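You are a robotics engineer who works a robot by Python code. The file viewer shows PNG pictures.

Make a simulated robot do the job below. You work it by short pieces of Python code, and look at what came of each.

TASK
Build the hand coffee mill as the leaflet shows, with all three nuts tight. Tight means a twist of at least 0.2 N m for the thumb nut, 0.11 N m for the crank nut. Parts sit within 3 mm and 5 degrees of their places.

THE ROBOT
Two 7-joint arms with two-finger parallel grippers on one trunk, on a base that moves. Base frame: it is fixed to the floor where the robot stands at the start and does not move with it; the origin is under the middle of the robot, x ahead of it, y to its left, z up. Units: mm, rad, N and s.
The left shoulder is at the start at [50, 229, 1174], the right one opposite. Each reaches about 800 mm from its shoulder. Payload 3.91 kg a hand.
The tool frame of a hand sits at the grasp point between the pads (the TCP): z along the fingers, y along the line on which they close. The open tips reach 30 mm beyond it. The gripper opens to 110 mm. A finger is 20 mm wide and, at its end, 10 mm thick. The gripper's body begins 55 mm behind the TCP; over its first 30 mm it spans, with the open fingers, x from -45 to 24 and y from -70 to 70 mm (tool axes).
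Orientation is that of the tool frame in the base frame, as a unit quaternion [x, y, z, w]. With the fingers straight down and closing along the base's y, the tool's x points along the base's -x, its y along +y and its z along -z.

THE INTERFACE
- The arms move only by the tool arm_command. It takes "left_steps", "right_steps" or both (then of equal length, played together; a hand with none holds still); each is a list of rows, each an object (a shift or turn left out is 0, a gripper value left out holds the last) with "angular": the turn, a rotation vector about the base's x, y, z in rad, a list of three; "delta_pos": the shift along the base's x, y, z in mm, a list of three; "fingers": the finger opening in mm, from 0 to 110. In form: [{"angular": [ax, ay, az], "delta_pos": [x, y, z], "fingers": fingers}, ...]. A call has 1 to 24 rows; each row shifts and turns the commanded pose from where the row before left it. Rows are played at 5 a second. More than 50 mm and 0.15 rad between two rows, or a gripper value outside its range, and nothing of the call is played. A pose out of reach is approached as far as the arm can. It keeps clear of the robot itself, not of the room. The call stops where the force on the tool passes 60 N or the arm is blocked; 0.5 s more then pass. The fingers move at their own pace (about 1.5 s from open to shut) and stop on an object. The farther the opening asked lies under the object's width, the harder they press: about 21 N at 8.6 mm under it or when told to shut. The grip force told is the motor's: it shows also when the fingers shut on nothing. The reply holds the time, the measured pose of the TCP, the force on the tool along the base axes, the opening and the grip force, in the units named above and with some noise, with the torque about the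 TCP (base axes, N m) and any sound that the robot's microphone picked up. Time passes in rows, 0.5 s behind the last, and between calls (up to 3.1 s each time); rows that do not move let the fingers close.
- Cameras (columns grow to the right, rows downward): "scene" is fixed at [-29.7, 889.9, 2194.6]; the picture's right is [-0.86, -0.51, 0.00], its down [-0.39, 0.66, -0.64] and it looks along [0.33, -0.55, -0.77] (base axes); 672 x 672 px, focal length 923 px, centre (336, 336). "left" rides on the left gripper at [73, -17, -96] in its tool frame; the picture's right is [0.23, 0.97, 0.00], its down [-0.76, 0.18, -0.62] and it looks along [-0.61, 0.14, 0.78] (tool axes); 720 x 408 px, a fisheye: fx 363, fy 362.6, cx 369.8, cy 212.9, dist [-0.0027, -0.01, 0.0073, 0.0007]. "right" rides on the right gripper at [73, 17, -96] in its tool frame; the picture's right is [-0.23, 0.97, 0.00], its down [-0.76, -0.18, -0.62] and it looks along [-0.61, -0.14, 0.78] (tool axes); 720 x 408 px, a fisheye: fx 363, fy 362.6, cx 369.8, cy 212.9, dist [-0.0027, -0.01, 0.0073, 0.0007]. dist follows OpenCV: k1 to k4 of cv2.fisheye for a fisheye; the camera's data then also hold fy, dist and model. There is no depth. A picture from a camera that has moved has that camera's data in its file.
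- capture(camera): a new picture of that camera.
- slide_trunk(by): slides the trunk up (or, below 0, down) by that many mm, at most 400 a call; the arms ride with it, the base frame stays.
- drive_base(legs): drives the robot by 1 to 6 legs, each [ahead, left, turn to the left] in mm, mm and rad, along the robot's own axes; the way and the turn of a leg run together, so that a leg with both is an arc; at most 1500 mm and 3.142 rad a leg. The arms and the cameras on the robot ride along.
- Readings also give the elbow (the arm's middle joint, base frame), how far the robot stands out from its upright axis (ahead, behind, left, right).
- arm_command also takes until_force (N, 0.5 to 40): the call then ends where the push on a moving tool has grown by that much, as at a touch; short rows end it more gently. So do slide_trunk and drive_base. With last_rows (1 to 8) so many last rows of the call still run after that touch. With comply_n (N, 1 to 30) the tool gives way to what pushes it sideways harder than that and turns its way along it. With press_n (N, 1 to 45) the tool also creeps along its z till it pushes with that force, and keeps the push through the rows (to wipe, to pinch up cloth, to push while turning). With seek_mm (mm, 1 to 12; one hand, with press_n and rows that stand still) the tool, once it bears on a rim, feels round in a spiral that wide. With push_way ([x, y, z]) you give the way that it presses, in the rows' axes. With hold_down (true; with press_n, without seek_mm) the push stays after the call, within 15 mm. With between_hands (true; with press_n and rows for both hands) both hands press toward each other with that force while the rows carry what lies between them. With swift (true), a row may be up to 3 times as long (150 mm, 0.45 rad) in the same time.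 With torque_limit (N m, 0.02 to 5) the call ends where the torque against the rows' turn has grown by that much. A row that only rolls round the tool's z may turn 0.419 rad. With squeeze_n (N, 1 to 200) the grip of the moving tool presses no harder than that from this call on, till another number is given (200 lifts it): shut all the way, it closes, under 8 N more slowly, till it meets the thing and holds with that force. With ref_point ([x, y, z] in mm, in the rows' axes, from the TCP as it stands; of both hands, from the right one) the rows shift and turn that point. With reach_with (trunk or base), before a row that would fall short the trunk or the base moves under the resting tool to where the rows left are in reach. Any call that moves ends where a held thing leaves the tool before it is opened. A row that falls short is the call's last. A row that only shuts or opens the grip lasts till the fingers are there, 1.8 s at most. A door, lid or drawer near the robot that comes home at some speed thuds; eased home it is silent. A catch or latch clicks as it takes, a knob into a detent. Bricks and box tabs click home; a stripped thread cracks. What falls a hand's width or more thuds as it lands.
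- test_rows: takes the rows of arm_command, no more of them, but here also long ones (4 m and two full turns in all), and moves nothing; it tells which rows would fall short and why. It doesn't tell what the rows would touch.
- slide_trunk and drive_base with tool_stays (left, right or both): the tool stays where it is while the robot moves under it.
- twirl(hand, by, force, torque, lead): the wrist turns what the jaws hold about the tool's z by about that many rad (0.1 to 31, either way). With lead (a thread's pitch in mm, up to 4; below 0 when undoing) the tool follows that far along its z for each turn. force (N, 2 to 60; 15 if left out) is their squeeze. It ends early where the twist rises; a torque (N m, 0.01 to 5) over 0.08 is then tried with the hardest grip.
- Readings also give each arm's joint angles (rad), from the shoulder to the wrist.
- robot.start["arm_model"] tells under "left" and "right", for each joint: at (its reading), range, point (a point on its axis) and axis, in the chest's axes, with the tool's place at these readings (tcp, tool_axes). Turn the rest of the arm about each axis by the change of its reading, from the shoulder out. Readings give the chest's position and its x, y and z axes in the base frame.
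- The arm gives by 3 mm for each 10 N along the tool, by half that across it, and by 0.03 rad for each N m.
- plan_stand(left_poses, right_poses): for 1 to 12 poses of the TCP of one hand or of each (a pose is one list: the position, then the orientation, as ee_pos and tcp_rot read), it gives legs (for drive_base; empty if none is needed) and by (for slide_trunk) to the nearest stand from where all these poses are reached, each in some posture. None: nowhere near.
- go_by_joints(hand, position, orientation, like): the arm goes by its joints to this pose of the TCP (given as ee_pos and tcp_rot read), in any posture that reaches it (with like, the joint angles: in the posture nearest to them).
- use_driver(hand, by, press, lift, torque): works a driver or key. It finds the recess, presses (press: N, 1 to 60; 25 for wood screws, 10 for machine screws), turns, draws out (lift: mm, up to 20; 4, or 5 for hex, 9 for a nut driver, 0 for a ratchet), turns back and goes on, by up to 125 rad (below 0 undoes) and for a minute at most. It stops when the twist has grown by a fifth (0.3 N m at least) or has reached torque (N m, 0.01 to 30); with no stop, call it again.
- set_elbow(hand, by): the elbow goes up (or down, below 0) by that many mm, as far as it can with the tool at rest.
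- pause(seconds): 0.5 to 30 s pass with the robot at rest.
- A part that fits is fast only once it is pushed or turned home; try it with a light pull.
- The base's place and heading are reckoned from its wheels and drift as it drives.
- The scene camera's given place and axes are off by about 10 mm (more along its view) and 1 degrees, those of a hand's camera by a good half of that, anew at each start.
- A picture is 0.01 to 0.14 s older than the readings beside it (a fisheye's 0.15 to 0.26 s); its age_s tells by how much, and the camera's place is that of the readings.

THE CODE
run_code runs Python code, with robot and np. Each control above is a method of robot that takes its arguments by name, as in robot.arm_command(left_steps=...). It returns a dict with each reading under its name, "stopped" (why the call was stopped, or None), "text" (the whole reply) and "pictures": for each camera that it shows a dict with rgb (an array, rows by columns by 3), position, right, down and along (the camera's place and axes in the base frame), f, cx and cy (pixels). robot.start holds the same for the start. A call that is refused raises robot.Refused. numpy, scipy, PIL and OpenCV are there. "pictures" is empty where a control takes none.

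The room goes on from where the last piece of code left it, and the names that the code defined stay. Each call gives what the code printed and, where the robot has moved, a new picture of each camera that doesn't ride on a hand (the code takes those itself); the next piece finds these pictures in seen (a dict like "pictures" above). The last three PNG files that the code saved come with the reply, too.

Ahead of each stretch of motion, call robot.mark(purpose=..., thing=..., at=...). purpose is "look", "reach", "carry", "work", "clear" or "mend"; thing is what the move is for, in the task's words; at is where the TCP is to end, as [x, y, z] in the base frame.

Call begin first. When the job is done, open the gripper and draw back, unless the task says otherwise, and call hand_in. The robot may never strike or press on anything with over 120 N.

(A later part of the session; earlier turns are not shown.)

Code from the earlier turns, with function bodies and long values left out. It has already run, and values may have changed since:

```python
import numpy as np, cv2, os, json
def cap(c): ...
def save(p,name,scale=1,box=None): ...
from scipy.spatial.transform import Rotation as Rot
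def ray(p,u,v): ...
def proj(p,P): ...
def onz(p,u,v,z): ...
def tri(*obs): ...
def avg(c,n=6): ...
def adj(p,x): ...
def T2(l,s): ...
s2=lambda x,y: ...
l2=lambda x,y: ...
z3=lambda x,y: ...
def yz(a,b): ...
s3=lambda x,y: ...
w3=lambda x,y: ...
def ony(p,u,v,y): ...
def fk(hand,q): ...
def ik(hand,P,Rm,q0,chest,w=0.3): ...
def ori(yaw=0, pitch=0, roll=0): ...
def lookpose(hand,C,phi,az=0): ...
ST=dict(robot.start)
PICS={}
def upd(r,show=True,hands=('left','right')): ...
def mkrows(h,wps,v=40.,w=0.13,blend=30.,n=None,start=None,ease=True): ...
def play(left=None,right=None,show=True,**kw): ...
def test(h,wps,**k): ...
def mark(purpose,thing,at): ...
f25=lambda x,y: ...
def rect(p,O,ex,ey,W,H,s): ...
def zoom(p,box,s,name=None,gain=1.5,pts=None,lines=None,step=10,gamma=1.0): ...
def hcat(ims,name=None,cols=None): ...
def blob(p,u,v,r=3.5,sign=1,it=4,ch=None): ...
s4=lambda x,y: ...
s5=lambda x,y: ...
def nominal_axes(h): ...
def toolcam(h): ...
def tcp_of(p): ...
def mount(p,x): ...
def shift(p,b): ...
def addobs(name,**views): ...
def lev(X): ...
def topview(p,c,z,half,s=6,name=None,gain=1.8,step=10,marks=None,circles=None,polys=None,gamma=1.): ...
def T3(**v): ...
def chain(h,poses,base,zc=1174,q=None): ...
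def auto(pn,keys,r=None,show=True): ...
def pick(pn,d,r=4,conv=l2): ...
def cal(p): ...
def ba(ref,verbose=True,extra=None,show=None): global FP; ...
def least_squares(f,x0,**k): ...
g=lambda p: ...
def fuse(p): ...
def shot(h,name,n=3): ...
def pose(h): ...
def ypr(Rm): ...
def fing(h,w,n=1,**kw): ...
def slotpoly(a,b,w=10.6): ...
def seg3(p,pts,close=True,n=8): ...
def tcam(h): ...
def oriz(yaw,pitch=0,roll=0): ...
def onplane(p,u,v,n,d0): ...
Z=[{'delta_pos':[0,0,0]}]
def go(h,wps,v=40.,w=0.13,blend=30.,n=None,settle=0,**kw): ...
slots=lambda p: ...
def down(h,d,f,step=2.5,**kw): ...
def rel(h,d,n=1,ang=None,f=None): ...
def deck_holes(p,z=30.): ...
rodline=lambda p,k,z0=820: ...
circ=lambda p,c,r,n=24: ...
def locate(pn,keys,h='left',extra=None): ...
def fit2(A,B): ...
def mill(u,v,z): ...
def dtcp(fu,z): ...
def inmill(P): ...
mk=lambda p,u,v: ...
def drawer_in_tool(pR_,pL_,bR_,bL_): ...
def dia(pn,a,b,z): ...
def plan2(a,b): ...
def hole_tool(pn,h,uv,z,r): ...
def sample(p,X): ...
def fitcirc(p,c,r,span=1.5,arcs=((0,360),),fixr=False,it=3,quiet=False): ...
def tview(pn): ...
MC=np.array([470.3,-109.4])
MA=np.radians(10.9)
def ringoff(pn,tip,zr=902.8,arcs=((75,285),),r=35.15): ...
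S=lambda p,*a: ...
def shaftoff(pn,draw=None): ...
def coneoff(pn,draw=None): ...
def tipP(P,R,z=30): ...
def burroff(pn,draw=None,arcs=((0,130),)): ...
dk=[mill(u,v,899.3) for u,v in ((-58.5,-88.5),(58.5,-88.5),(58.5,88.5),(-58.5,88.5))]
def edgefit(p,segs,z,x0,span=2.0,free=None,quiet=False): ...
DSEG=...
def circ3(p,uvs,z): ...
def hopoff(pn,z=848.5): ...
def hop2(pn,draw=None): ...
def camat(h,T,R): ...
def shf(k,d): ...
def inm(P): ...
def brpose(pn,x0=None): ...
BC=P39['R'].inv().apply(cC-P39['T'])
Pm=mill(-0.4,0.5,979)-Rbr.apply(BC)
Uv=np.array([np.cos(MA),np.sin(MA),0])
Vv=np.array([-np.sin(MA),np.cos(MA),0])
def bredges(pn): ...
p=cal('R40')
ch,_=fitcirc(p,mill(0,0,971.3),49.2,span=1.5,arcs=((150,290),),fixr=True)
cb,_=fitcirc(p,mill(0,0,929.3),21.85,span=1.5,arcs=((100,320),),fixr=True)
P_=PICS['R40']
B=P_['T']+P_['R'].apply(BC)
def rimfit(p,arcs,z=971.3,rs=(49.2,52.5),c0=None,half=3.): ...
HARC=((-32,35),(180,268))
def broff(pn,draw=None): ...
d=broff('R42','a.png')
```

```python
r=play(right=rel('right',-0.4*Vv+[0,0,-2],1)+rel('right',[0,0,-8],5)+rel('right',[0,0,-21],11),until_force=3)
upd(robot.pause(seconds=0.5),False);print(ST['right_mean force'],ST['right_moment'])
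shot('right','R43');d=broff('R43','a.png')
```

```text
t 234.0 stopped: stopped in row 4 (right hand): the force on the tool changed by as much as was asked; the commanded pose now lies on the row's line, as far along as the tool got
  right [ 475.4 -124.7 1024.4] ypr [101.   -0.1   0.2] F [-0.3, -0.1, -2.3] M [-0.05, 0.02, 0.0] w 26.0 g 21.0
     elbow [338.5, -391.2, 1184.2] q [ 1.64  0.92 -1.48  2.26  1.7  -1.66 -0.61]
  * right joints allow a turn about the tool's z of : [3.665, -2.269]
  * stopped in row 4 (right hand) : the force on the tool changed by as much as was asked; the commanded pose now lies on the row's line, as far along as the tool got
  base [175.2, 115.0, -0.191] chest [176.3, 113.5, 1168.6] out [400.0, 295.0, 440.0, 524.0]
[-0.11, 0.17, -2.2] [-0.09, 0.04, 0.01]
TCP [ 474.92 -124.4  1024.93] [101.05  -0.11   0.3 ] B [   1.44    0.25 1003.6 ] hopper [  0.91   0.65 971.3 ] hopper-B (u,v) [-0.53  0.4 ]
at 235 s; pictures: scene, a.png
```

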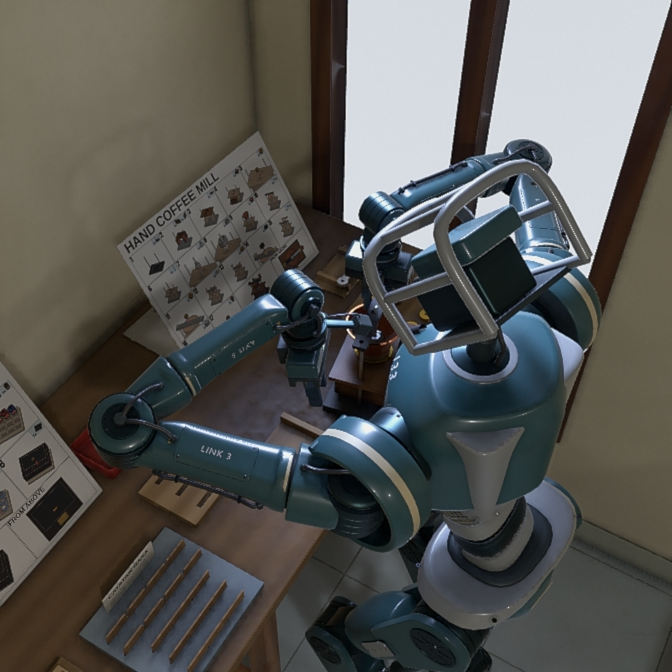

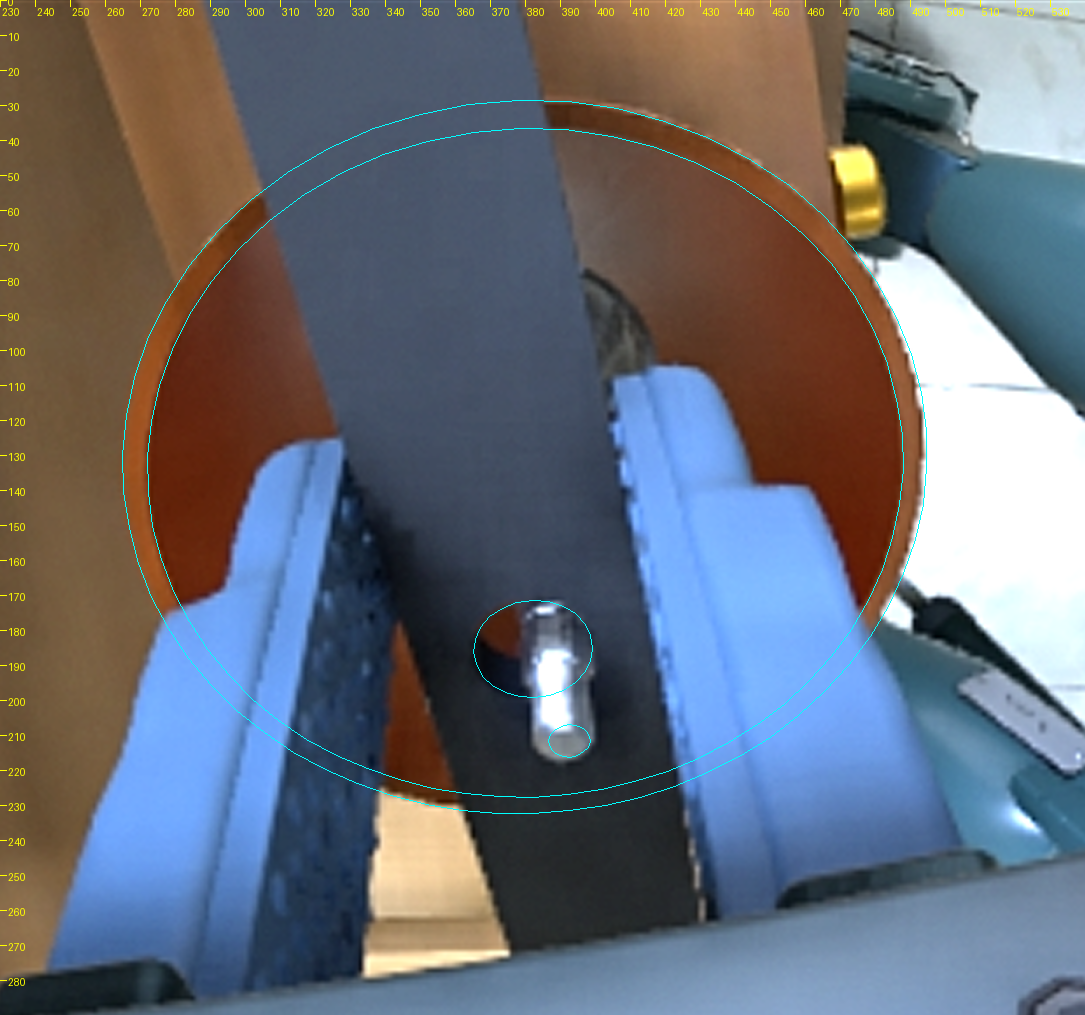

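```python
r=play(right=rel('right',-1.0*Uv+0.3*Vv,2)+Z*4,press_n=3)
print(ST['right_mean force'],ST['right_moment'])
shot('right','R44');d=broff('R44')
```

```text
t 235.9 stopped: None
  right [ 474.2 -122.9 1024.6] ypr [101.    0.3   0.4] F [2.6, -0.1, 0.8] M [-0.2, -0.05, 0.03] w 26.0 g 21.3
     elbow [336.5, -390.5, 1185.6] q [ 1.64  0.92 -1.48  2.26  1.7  -1.66 -0.6 ]
  * left_mean force : [-0.02, -0.17, 0.2]
  * right_mean force : [1.03, -0.14, 0.92]
  * right joints allow a turn about the tool's z of : [3.665, -2.269]
  base [175.2, 115.0, -0.191] chest [176.3, 113.7, 1168.6] out [398.0, 295.0, 440.0, 523.0]
[1.03, -0.14, 0.92] [-0.2, -0.05, 0.03]
TCP [ 474.45 -123.2  1024.31] [101.08   0.29   0.36] B [   1.18    1.37 1002.87] hopper [  1.77   1.06 971.3 ] hopper-B (u,v) [ 0.59 -0.32]
at 236 s; pictures: scene
```

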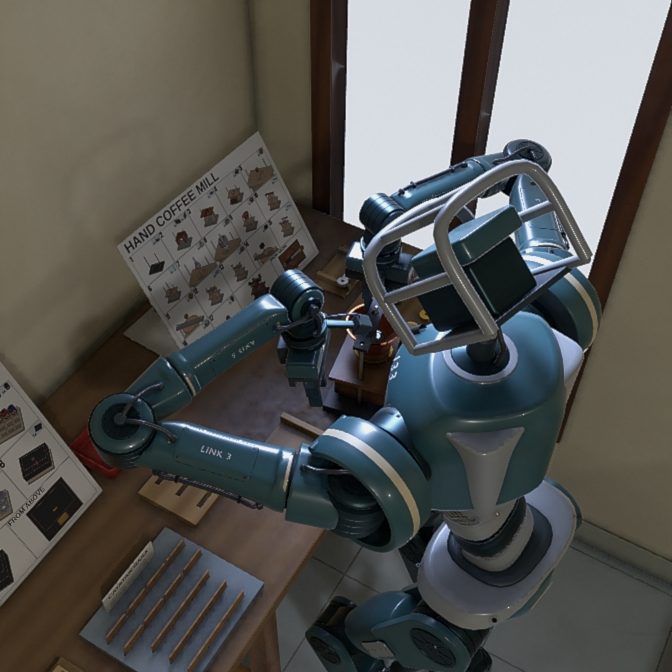

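```python
ims=[]
for k in ('L44','L46'):
    q=cal(k);x=edgefit(q,DSEG,899.3,[*MC,MA])
    Rz=np.array([[np.cos(x[2]),-np.sin(x[2])],[np.sin(x[2]),np.cos(x[2])]])
    loc=lambda P:((np.array(P[:2])-x[:2])@Rz).round(2)
    cr,_=fitcirc(q,mill(0,0,929.3 if k=='L46' else 956.4),19.45,span=2,arcs=((100,400),),quiet=True);print('ring',loc(cr))
    for v_ in (-75,75):
        u,v=proj(q,mill(0,v_,995.3));w=22
        P_=np.r_[x[:2]+Rz@[0,v_],995.3]
        ims.append(zoom(q,(u-w,v-w,u+w,v+w),240/w,gain=2.0,gamma=.7,lines=[circ(q,P_,2),circ(q,P_-[0,0,1.2],3),circ(q,P_-[0,0,5],3)],step=5))
hcat(ims,'a.png',cols=4)
p=cal('R44');P_=PICS['R44']
def lineu(p,u0,vs,z,span=2.5):
    t=np.arange(-span,span,.05);out=[]
    for v_ in vs:
        X=np.array([[mill(u0+a,v_+b,z) for a in t] for b in np.arange(-2,2.1,.5)])
        g=np.sqrt(np.clip(sample(p,X),0,None)+4).mean(0);g=cv2.GaussianBlur(g[None],(0,0),sigmaX=3)[0]
        out.append(round(u0+t[np.linalg.norm(np.gradient(g,axis=0),axis=1).argmax()],2))
    return out
for k in ('R41','R42','R43','R44'):
    p=cal(k);P_=PICS[k];B=P_['T']+P_['R'].apply(BC)
    print(k,'deck +u',lineu(p,58.5,[-55,-45,-35,-25],899.3),'deck -u',lineu(p,-58.5,[-45,-35,-25],899.3),'bridge +u',lineu(p,13+inm(B)[0],[-65,-55,-45,-35,10,20,30,40],B[2],1.5),inm(B))
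zoom(cal('R44'),(230,0,540,290),3.5,name='b.png',gain=1.8)
```

```text
fit [ 470.01 -109.3 ] yaw 11.21 res [0.11, 0.07, -0.02, 0.41, 0.03]
ring [ 0.5  -0.57]
fit [ 469.79 -108.18] yaw 11.00 res [0.14, 0.02, 0.52, 0.82, 0.03]
ring [ 0.17 -0.3 ]
R41 deck +u [58.0, 58.15, 58.15, 58.2] deck -u [-57.95, -58.15, -58.35] bridge +u [13.31, 13.41, 13.36, 13.46, 13.11, 13.16, 13.06, 13.06] [   0.36   -1.24 1027.35]
R42 deck +u [56.55, 56.6, 56.8, 56.65] deck -u [-59.05, -59.35, -58.95] bridge +u [12.81, 12.96, 12.91, 13.01, 12.56, 12.51, 12.56, 12.56] [  -0.14    1.12 1006.9 ]
R43 deck +u [57.9, 57.55, 57.75, 57.65] deck -u [-58.35, -58.65, -58.3] bridge +u [14.39, 14.39, 14.49, 14.49, 14.19, 14.14, 14.14, 14.09] [   1.44    0.25 1003.6 ]
R44 deck +u [58.4, 58.4, 58.3, 58.5] deck -u [-57.8, -58.1, -58.1] bridge +u [14.43, 14.38, 14.43, 14.38, 13.78, 13.73, 13.68, 13.68] [   1.18    1.37 1002.87]
at 236 s; pictures: a.png, b.png
```

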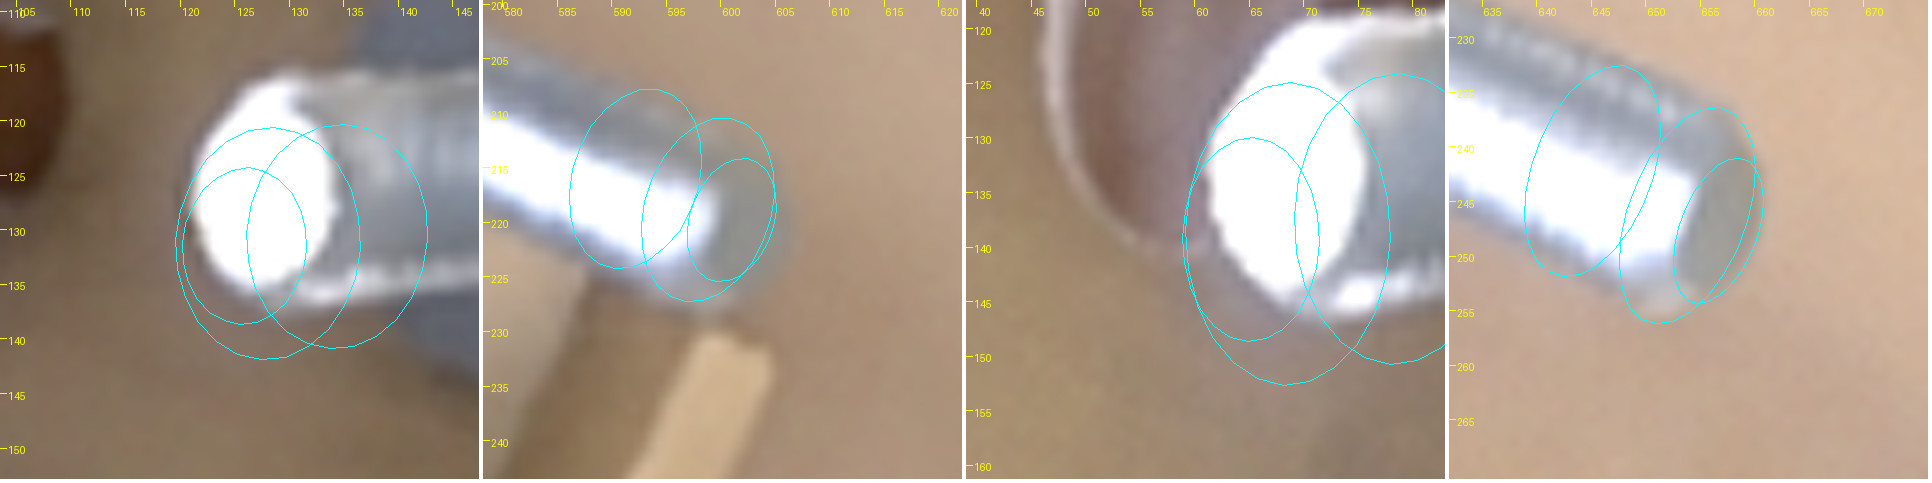

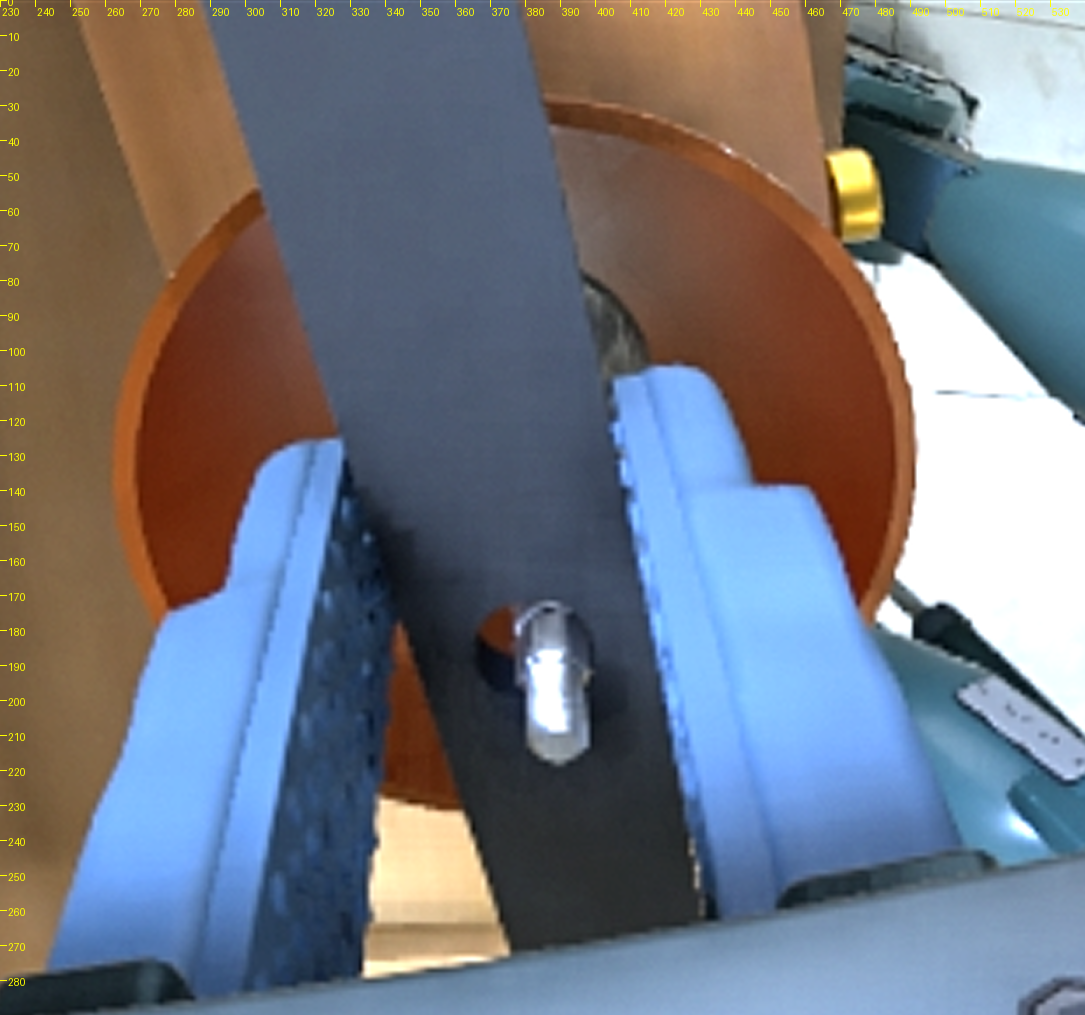

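```python
ref=(91*Vv+[0,0,-25]).tolist()
r=play(right=rel('right',[0,0,0],4,ang=[0,0,-np.radians(0.8)])+Z*3,press_n=2.5,ref_point=ref)
print(ST['right_mean force'],ST['right_moment'])
shot('right','R45');d=broff('R45')
k='R45';p=cal(k);P_=PICS[k];B=P_['T']+P_['R'].apply(BC)
print(k,'deck +u',lineu(p,58.5,[-55,-45,-35,-25],899.3),'deck -u',lineu(p,-58.5,[-45,-35,-25],899.3),'bridge +u',lineu(p,13+inm(B)[0],[-65,-55,-45,-35,10,20,30,40],B[2],1.5),inm(B))
```

```text
t 237.5 stopped: None
  right [ 473.5 -122.9 1018. ] ypr [100.5   0.    0.4] F [-0.5, -0.2, -2.6] M [-0.06, -0.01, 0.01] w 26.0 g 20.6
     elbow [335.6, -389.0, 1183.5] q [ 1.63  0.92 -1.48  2.27  1.69 -1.66 -0.59]
  * left_mean force : [0.08, 0.09, -0.18]
  * right_mean force : [0.01, 0.24, -2.62]
  * right joints allow a turn about the tool's z of : [3.491, -2.443]
  base [175.2, 115.0, -0.191] chest [176.4, 113.5, 1168.6] out [397.0, 295.0, 440.0, 524.0]
[0.01, 0.24, -2.62] [-0.06, -0.01, 0.01]
TCP [ 472.52 -123.86 1018.97] [100.53  -0.07   0.38] B [ -0.69   1.23 997.63] hopper [  0.92   0.37 971.3 ] hopper-B (u,v) [ 1.62 -0.86]
R45 deck +u [57.1, 57.15, 57.35, 57.25] deck -u [-58.2, -58.4, -58.6] bridge +u [11.81, 12.16, 12.01, 12.06, 12.06, 12.26, 12.16, 12.11] [ -0.69   1.23 997.63]
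at 238 s; pictures: scene
```

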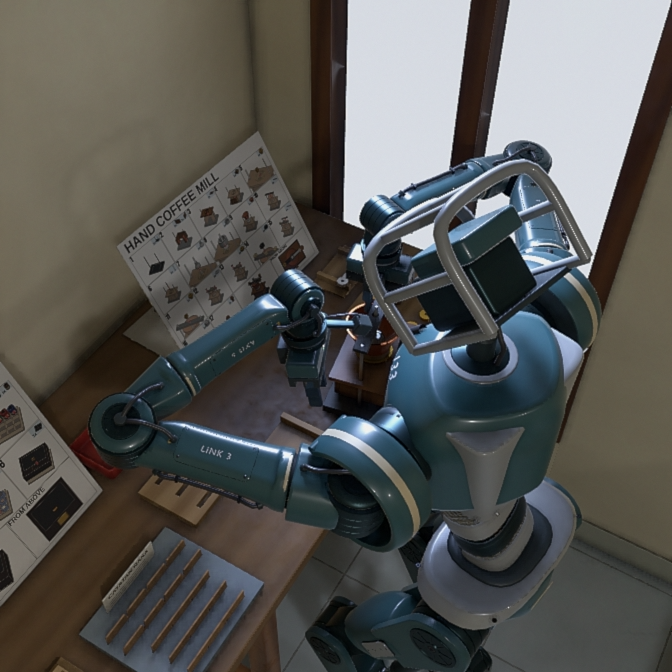

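```python
r=play(right=rel('right',0.3*Uv+[0,0,-22],11),until_force=3.5)
upd(robot.pause(seconds=0.5),False);print(ST['right_mean force'],ST['right_moment'])
shot('right','R46');d=broff('R46','a.png')
```

```text
t 240.2 stopped: stopped in row 11 (right hand): the force on the tool changed by as much as was asked; the commanded pose now lies on the row's line, as far along as the tool got
  right [ 473.1 -124.  1002.8] ypr [100.5   0.    0.4] F [0.6, -0.2, -1.5] M [-0.04, 0.0, 0.02] w 26.0 g 20.9
     elbow [334.4, -389.3, 1175.1] q [ 1.59  0.92 -1.5   2.27  1.64 -1.63 -0.59]
  * right joints allow a turn about the tool's z of : [3.491, -2.269]
  * stopped in row 11 (right hand) : the force on the tool changed by as much as was asked; the commanded pose now lies on the row's line, as far along as the tool got
  base [175.2, 115.0, -0.191] chest [176.3, 113.5, 1168.5] out [397.0, 295.0, 440.0, 524.0]
[-0.46, -0.05, -2.22] [-0.01, -0.02, 0.02]
TCP [ 473.28 -123.83 1002.38] [100.43   0.02   0.42] B [  0.07   1.07 981.02] hopper [  1.55  -0.16 971.3 ] hopper-B (u,v) [ 1.48 -1.23]
at 241 s; pictures: scene, a.png
```

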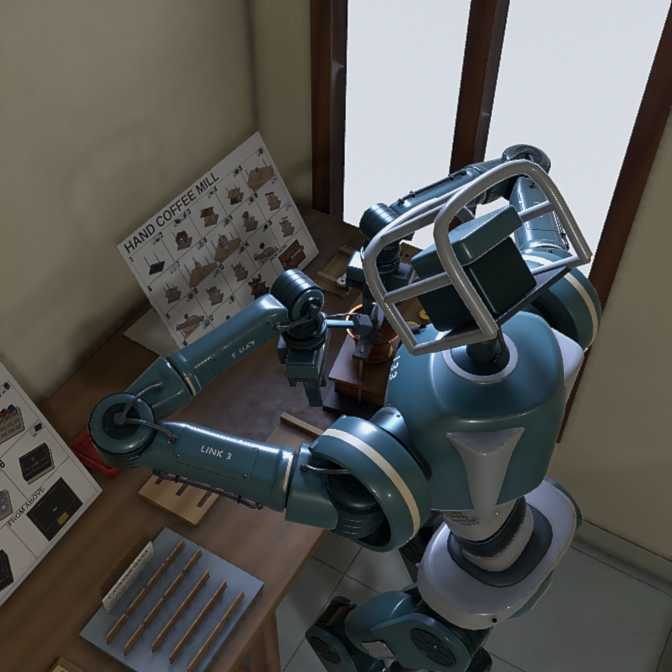

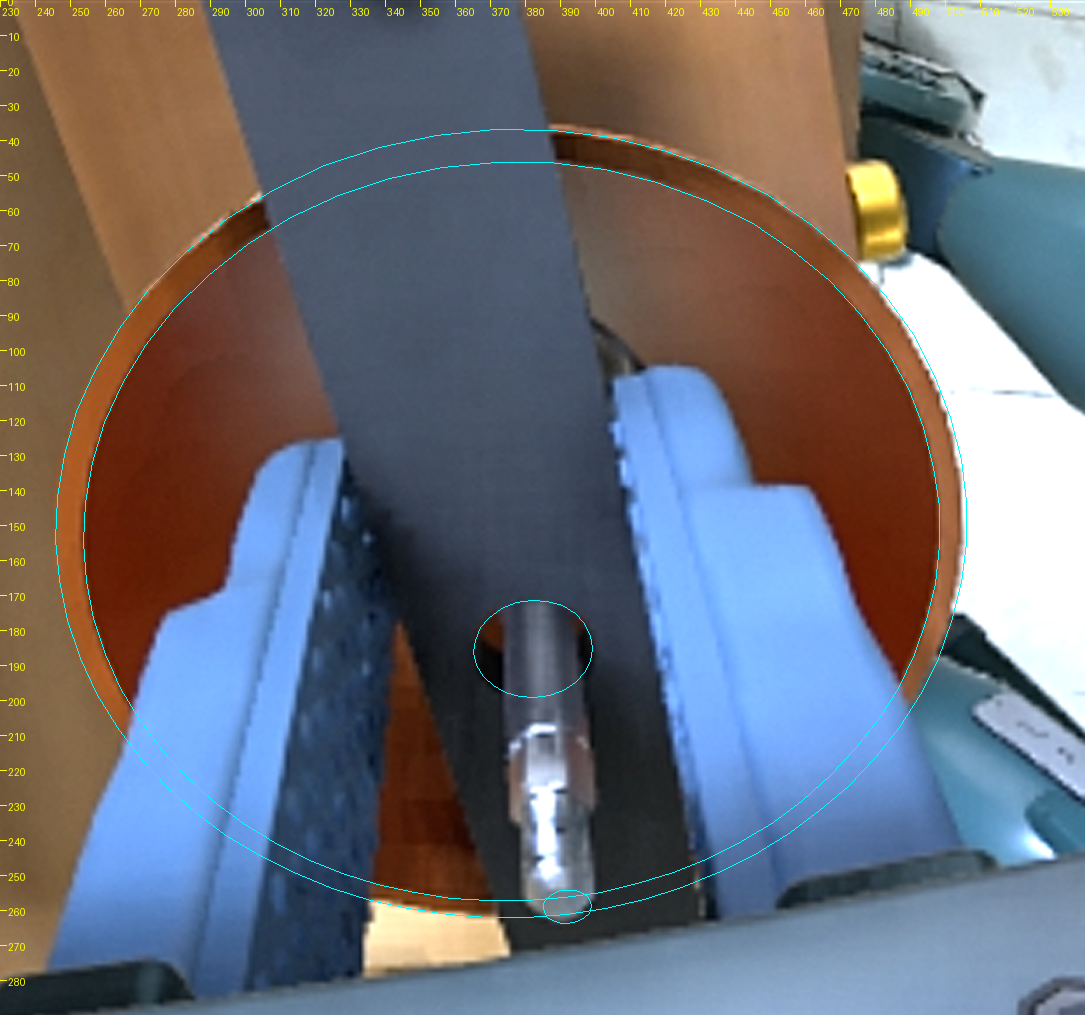

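```python
mark('work','bridge',Pm)
r=play(right=Z*4,press_n=4)
print(ST['right_mean force'],ST['right_moment'])
shot('right','R47');d=broff('R47')
p=cal('R47');P_=PICS['R47']
for z in (970,971,972):
    c,r_=fitcirc(p,np.r_[(P_['T']+P_['R'].apply(BC)+d)[:2],z],49.2,span=1.2,arcs=HARC)
```

```text
t 241.6 stopped: None
  right [ 473.4 -123.9 1002.3] ypr [100.5  -0.4   0.3] F [-0.7, -0.8, 2.1] M [0.13, -0.03, -0.01] w 26.0 g 21.2
     elbow [335.3, -389.2, 1172.9] q [ 1.58  0.92 -1.5   2.27  1.64 -1.62 -0.59]
  * left_mean force : [-0.07, 0.24, 0.06]
  * right_mean force : [-0.07, -0.62, 0.55]
  * right joints allow a turn about the tool's z of : [3.491, -2.269]
  base [175.2, 115.0, -0.191] chest [176.2, 113.6, 1168.6] out [397.0, 295.0, 440.0, 524.0]
[-0.07, -0.62, 0.55] [0.13, -0.03, -0.01]
TCP [ 473.14 -123.85 1001.54] [100.5   -0.36   0.32] B [ -0.05   1.22 980.28] hopper [  1.31   0.15 971.3 ] hopper-B (u,v) [ 1.36 -1.07]
circle [ 471.72 -108.58  970.  ] r 49.53 n 39 med 0.04
circle [ 471.72 -109.21  971.  ] r 49.14 n 39 med 0.04
circle [ 471.73 -109.84  972.  ] r 48.73 n 39 med 0.04
at 242 s; pictures: scene
```

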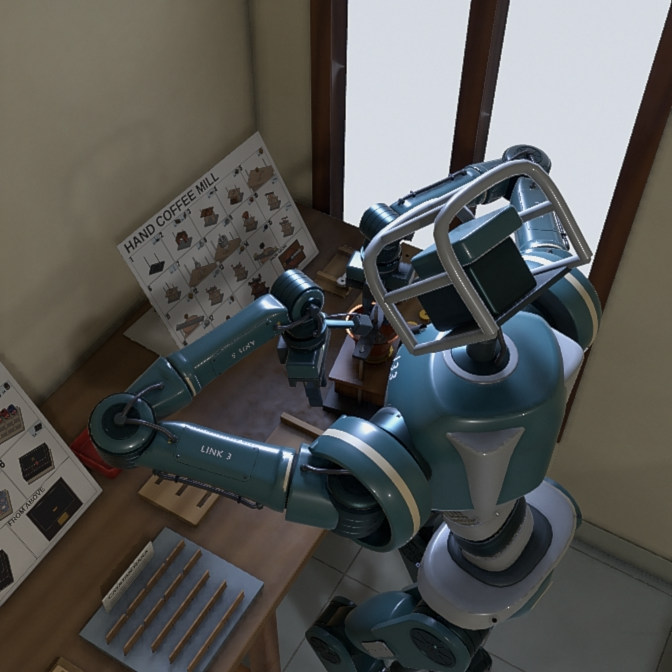

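```python
T0,R0=pose('right')
mark('clear','bridge',T0+[0,0,60])
play(right=[{'fingers':40.}]*2,show=False)
shot('right','R48',n=1)
R0_=ori(0,0,0);Pb2=np.array([570.2,-300,847.8])
mark('reach','second brass bush',Pb2)
wps=[(T0+[0,0,60],None,38),([545,-175,1065],ori(70,0,0),36),([570,-290,960],ori(8,0,0),36),(Pb2+[0,0,60],R0_,36),(Pb2+[0,0,35],R0_,36)]
go('right',wps,settle=2)
shot('right','R49');p=cal('R49')
c,r_=fitcirc(p,[570.2,-300,825],11.1,span=2.5);print(PICS['R49']['T'])
zoom(p,(0,0,720,408),2,name='a.png',gain=1.3,step=50,lines=[circ(p,c,r_)])
zoom(cal('R48'),(230,0,540,290),3,name='b.png',gain=1.8)
```

```text
t 246.9 stopped: None
  right [ 571.9 -300.9  880.7] ypr [-0.   0.3 -0.1] F [-0.1, -0.2, -0.6] M [-0.02, 0.02, -0.01] w 36.0 g 0.1
     elbow [299.6, -406.2, 1133.3] q [ 1.37  1.04 -1.62  1.67  1.45 -1.37  0.45]
  * left_mean force : [0.11, 0.04, 0.09]
  * right_mean force : [-0.48, 0.17, -0.24]
  * right joints allow a turn about the tool's z of : [2.443, -3.316]
  base [175.2, 115.0, -0.191] chest [176.3, 113.6, 1168.3] out [514.0, 295.0, 440.0, 550.0]
circle [ 570.43 -299.96  825.  ] r 11.08 n 90 med 0.05
[ 571.42 -300.12  881.2 ]
at 247 s; pictures: scene, a.png, b.png
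```

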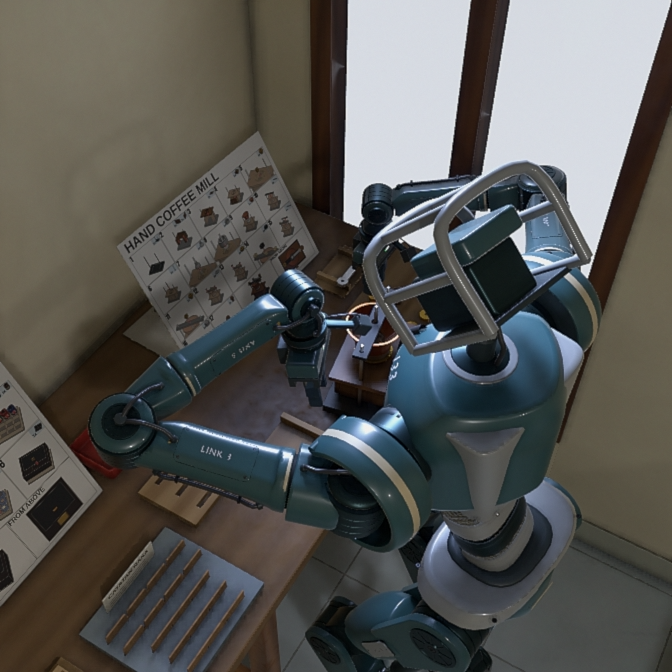

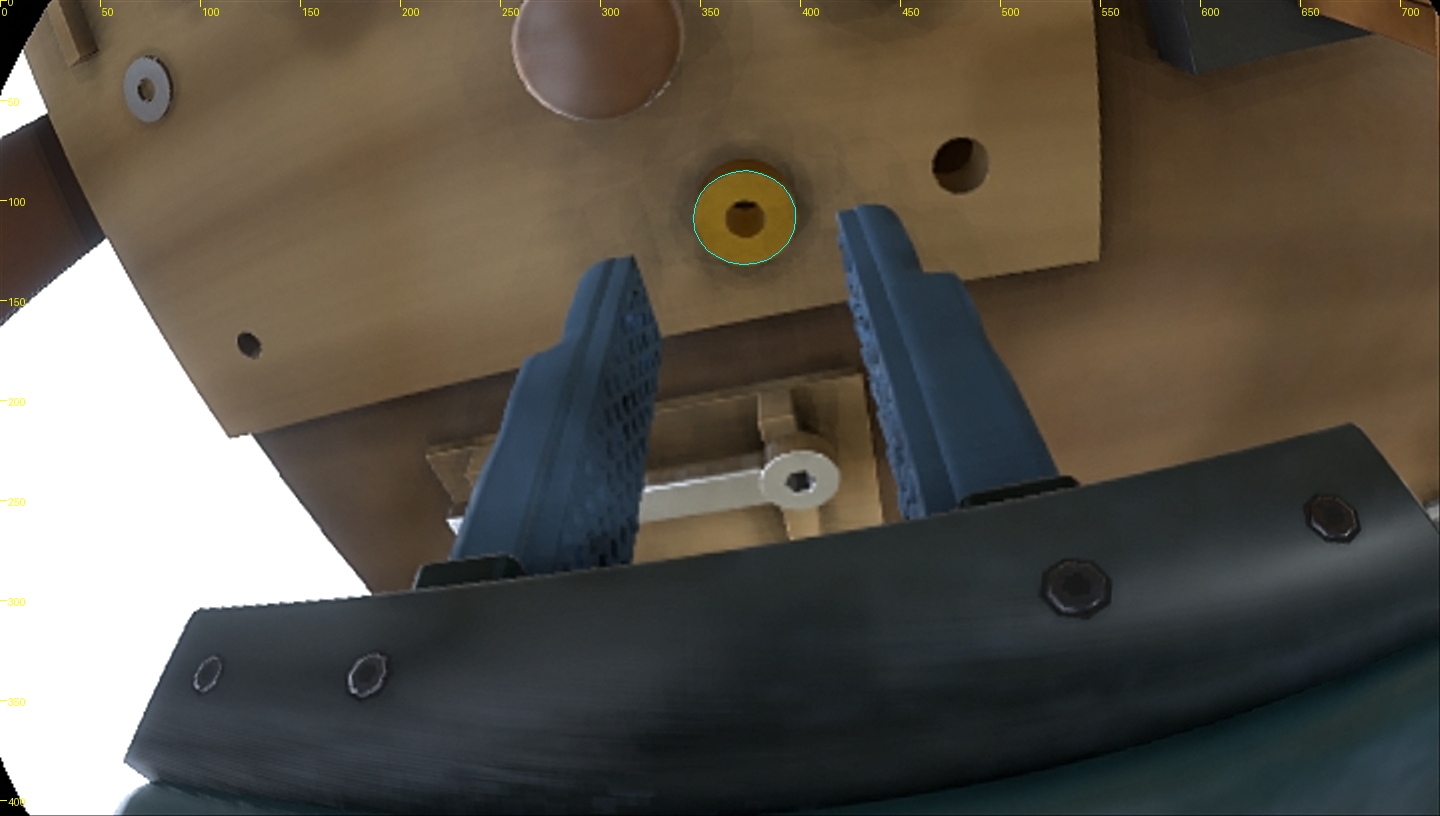

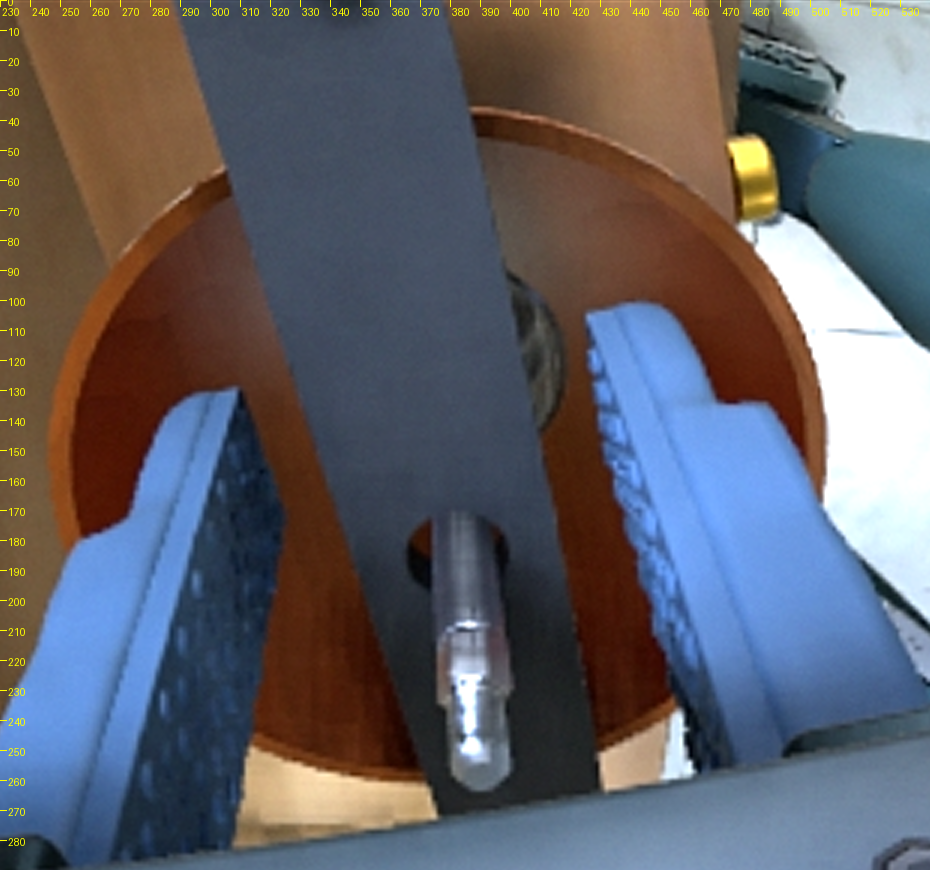

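```python
def pick(h,target,f_open,pre=None,tol=2.0,gain=0.7,n=3,closeto=0.,**kw):
    """slow last leg to target (TCP), small trim, then close"""
    T0,_=pose(h);d=np.array(target,float)-T0;d[:2]*=0.6
    play(**{h:rel(h,d+[0,0,1.5],n,f=f_open)+Z},show=False)
    T0,_=pose(h);d=np.array(target,float)-T0;print('rest',d)
    d=np.clip(d,-tol,tol)*[gain,gain,1]
    return play(**{h:rel(h,d,1)+[{'fingers':float(closeto)}]+Z},**kw)
pick('right',[570.4,-300,848.0],32)
shot('right','R50');p=cal('R50');P50=PICS['R50'];print(P50['T'])
c,r_=fitcirc(p,[570.4,-300,825],4.3,span=2);BT=P50['R'].inv().apply(c-P50['T']);print(BT)
a=zoom(p,(300,90,450,220),5,gain=1.5,lines=[circ(p,c,r_),circ(p,c,11.1)])
b=zoom(cal('R49'),(375,215,425,265),13,gain=1.2);hcat([a,b],'a.png')
```

```text
rest [ 1.11 -1.31 -0.19]
t 248.7 stopped: None
  right [ 569.3 -300.4  848.3] ypr [-0.5  0.2 -0.2] F [-0.1, 0.0, 1.1] M [-0.01, 0.0, -0.02] w 21.1 g 20.3
     elbow [302.4, -404.9, 1122.3] q [ 1.32  1.02 -1.66  1.63  1.42 -1.29  0.45]
  * left_mean force : [-0.21, -0.2, 0.18]
  * right_mean force : [-0.16, 0.29, 0.21]
  * right joints allow a turn about the tool's z of : [2.443, -3.316]
  base [175.2, 115.0, -0.191] chest [176.7, 112.9, 1171.3] out [513.0, 295.0, 440.0, 546.0]
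[ 569.83 -300.34  848.12]
circle [ 569.54 -300.51  825.  ] r 4.31 n 90 med 0.05
[ 0.2  -0.08 23.12]
at 249 s; pictures: scene, a.png
```

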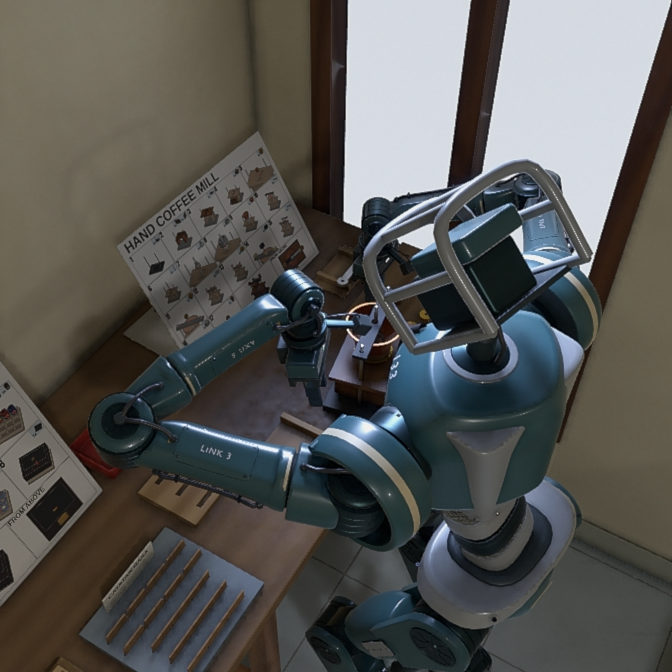

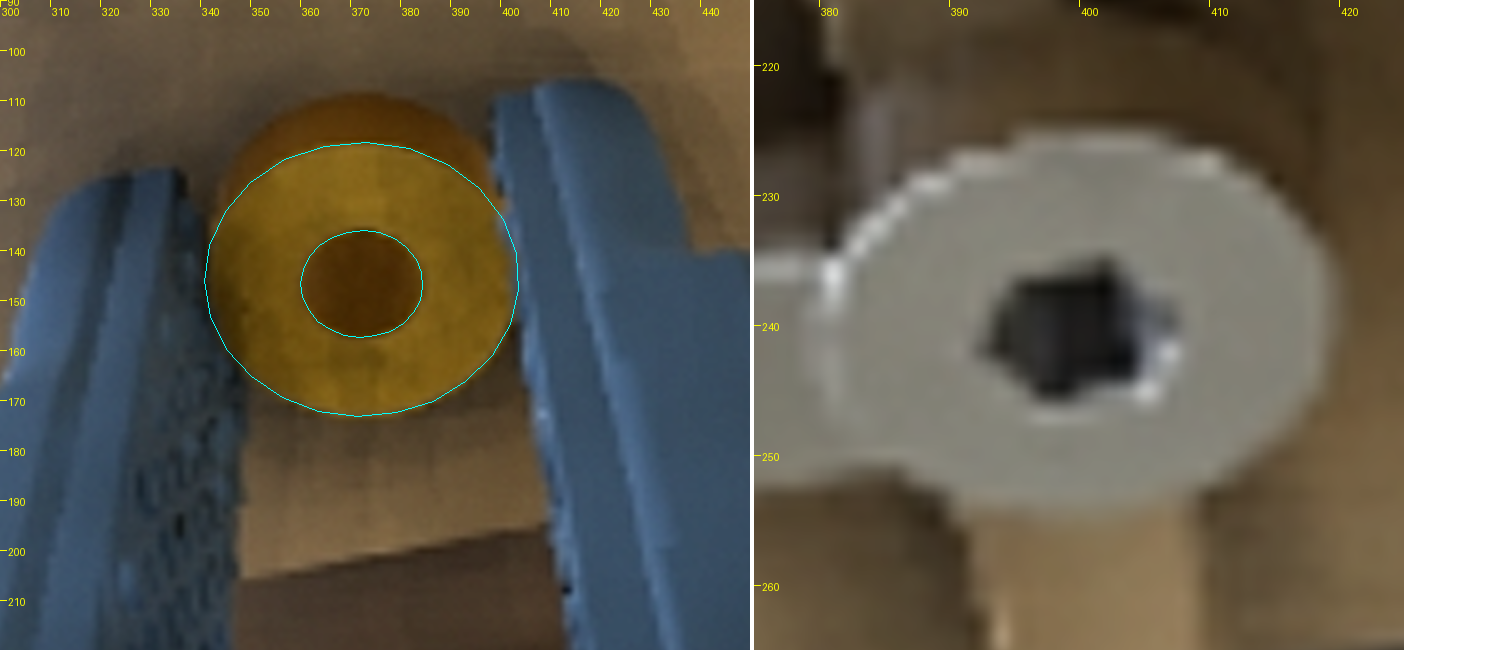

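```python
Rm_=Rot.from_rotvec([0,0,MA])*P50['R']
ST_=mill(-0.8,0.6,1019.8)
Pm=np.r_[ST_[:2],988]-Rm_.apply(BT);print(Pm)
T0,_=pose('right')
mark('carry','second brass bush',Pm)
wps=[(T0+[0,0,50],None,None),([560,-240,1040],None,None),(Pm+[25,-25,88],Rm_,None),(Pm+[0,0,84],Rm_,None),(Pm+[0,0,74],Rm_,None)]
rows=rel('right',[0,0,8],1)+mkrows('right',wps,start=(T0+[0,0,8],pose('right')[1]))+Z*2
play(right=rows)
shot('right','R51');p=cal('R51');P_=PICS['R51'];B=P_['T']+P_['R'].apply(BT);print(P_['T'],B)
zoom(p,(0,0,720,408),2,name='a.png',gain=1.5,step=50,lines=[circ(p,B,4.3),circ(p,ST_,2),circ(p,mill(0,1.2,980),6.35),circ(p,mill(-1,-74,995.3),2),circ(p,mill(0.2,76,995.3),2)])
zoom(p,(330,30,410,170),7,name='b.png',gain=1.5,lines=[circ(p,B,4.3),circ(p,ST_,2),circ(p,mill(0,1.2,980),6.35)])
```

```text
[ 469.65 -108.74 1011.12]
t 251.6 stopped: None
  right [ 470.  -110.3 1083.8] ypr [10.8  0.1 -0.2] F [0.4, 0.4, -0.1] M [0.0, 0.02, 0.02] w 21.1 g 20.9
     elbow [350.1, -380.4, 1217.4] q [ 1.77  0.85 -1.4   2.22  1.88 -1.75  1.03]
  * left_mean force : [-0.06, 0.28, 0.04]
  * right_mean force : [-0.02, 0.31, -0.65]
  * right joints allow a turn about the tool's z of : [2.094, -4.014]
  base [175.2, 115.0, -0.191] chest [176.6, 113.0, 1171.2] out [383.0, 295.0, 440.0, 513.0]
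[ 470.47 -110.39 1083.97] [ 470.22 -110.58 1060.84]
at 252 s; pictures: scene, a.png, b.png
```

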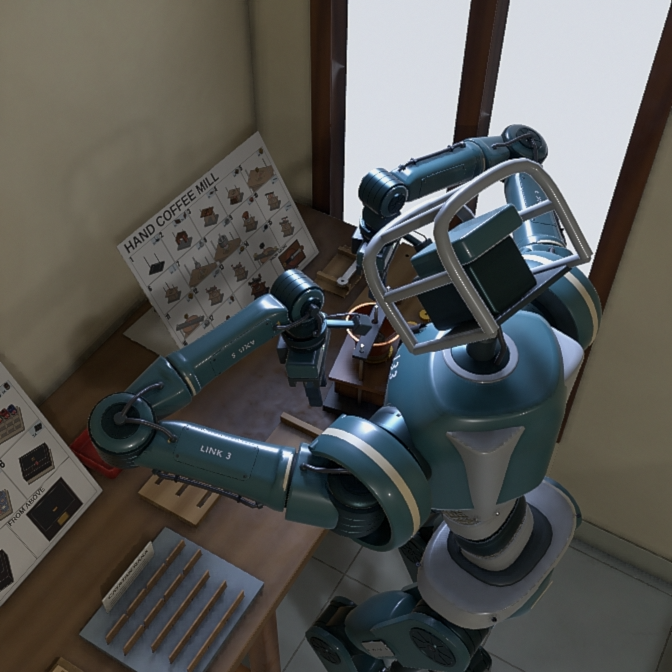

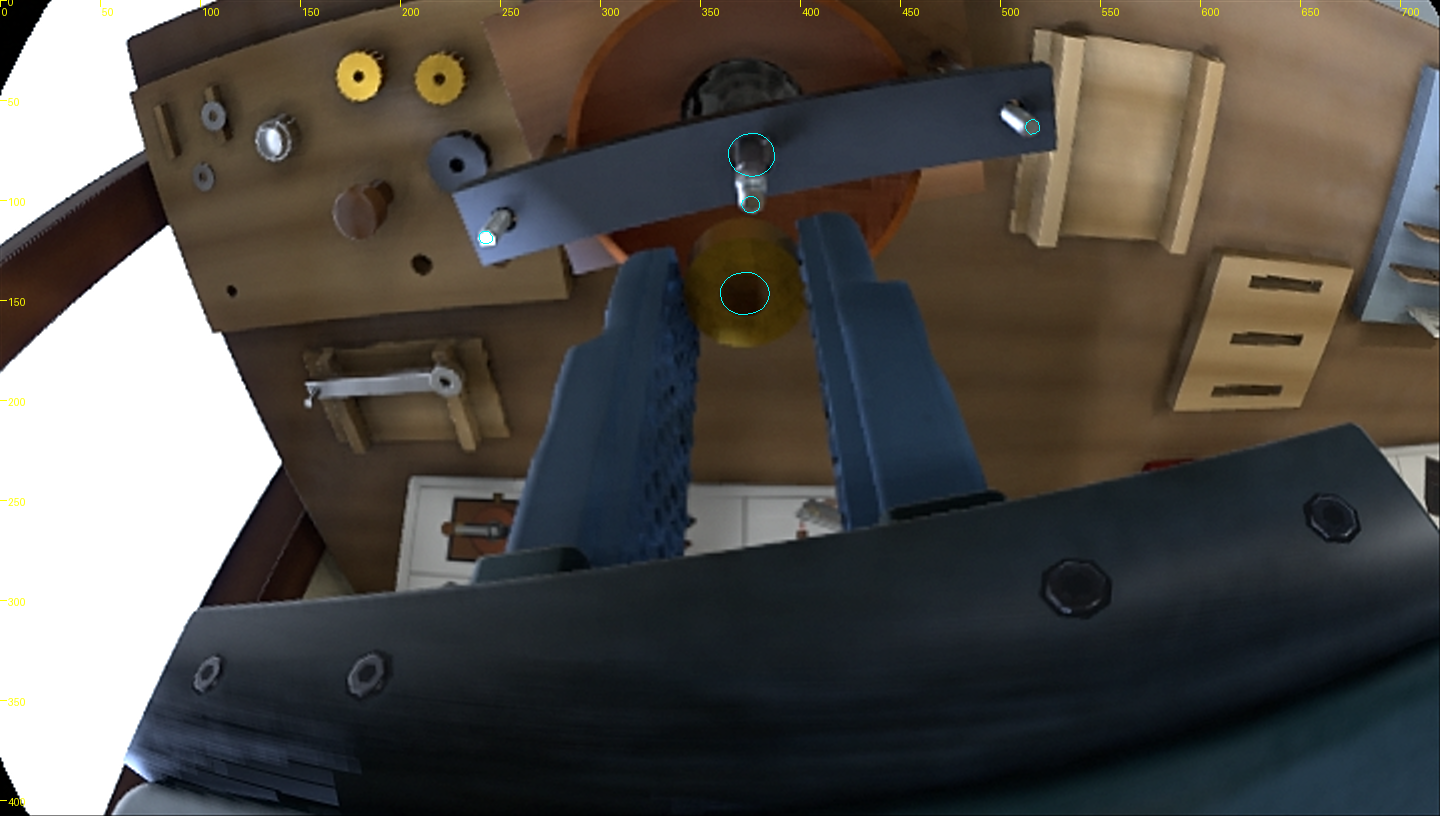

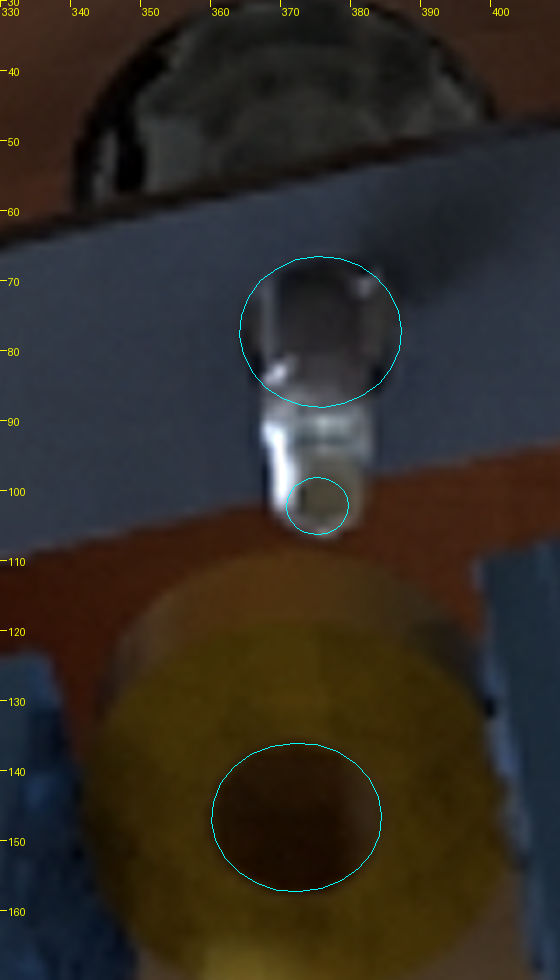

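```python
BSEG=[((13.1,-85),(13.1,-58)),((13.1,58),(13.1,85)),((-10,87.5),(10,87.5)),((10,-87.5),(-10,-87.5))]
p=cal('R51')
RR=onz(p,*blob(PICS['R51'],243,119,4.5,sign=-1),995.3);print('RR',RR,inm(RR))
RL=onz(p,516.3,63.5,995.3);print('RL',inm(RL))
SHT=onz(p,375.7,101.5,1019.8);print('shaft',inm(SHT))
cH,_=fitcirc(p,mill(0,1.2,980),6.35,span=1.2,arcs=((40,340),),fixr=True);print('hole',inm(cH))
x51=edgefit(p,BSEG,980,[*cH[:2],np.radians(10.5)],span=2.5)
play(right=rel('right',[-0.3,0.5,-21],3)+Z*2)
shot('right','R52');p=cal('R52');P_=PICS['R52'];B=P_['T']+P_['R'].apply(BT)
x=edgefit(p,BSEG,980,x51,span=2.5);o=x[:2]-x51[:2]
print('TCP',P_['T'],'frame shift',o,'shaft-B',SHT[:2]+o-B[:2],'hole-B',cH[:2]+o-B[:2],B[2])
zoom(p,(180,0,580,200),4,name='a.png',gain=1.5,lines=[circ(p,B,4.3),circ(p,SHT+[*o,0],2),circ(p,cH+[*o,0],6.35),circ(p,RR+[*o,0],2),circ(p,RL+[*o,0],2)])
```

```text
RR [ 483.74 -182.08  995.3 ] [ -0.54 -73.91 995.3 ]
RL [  0.2   76.01 995.3 ]
shaft [  -1.16    0.83 1019.8 ]
circle [ 470.08 -108.14  980.  ] r 6.35 n 75 med 0.12
hole [  0.02   1.28 980.  ]
fit [ 469.94 -108.27] yaw 10.75 res [0.0, 0.14, 0.01, -0.01]
t 252.7 stopped: None
  right [ 469.6 -110.  1063.6] ypr [10.8  0.1 -0.2] F [0.1, 0.0, 0.0] M [0.01, 0.0, 0.02] w 21.1 g 20.6
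     elbow [348.0, -379.5, 1207.5] q [ 1.73  0.86 -1.43  2.25  1.82 -1.71  1.03]
  * left_mean force : [0.05, -0.11, 0.06]
  * right_mean force : [-0.03, 0.04, -0.85]
  * right joints allow a turn about the tool's z of : [1.92, -4.014]
  base [175.2, 115.0, -0.191] chest [176.7, 112.9, 1171.2] out [383.0, 295.0, 440.0, 513.0]
fit [ 469.96 -109.29] yaw 10.71 res [0.0, -0.0, -0.04, -0.06]
TCP [ 470.37 -110.48 1064.41] frame shift [ 0.02 -1.03] shaft-B [-1.11  0.83] hole-B [-0.04  1.49] 1041.282836344288
at 253 s; pictures: scene, a.png
```

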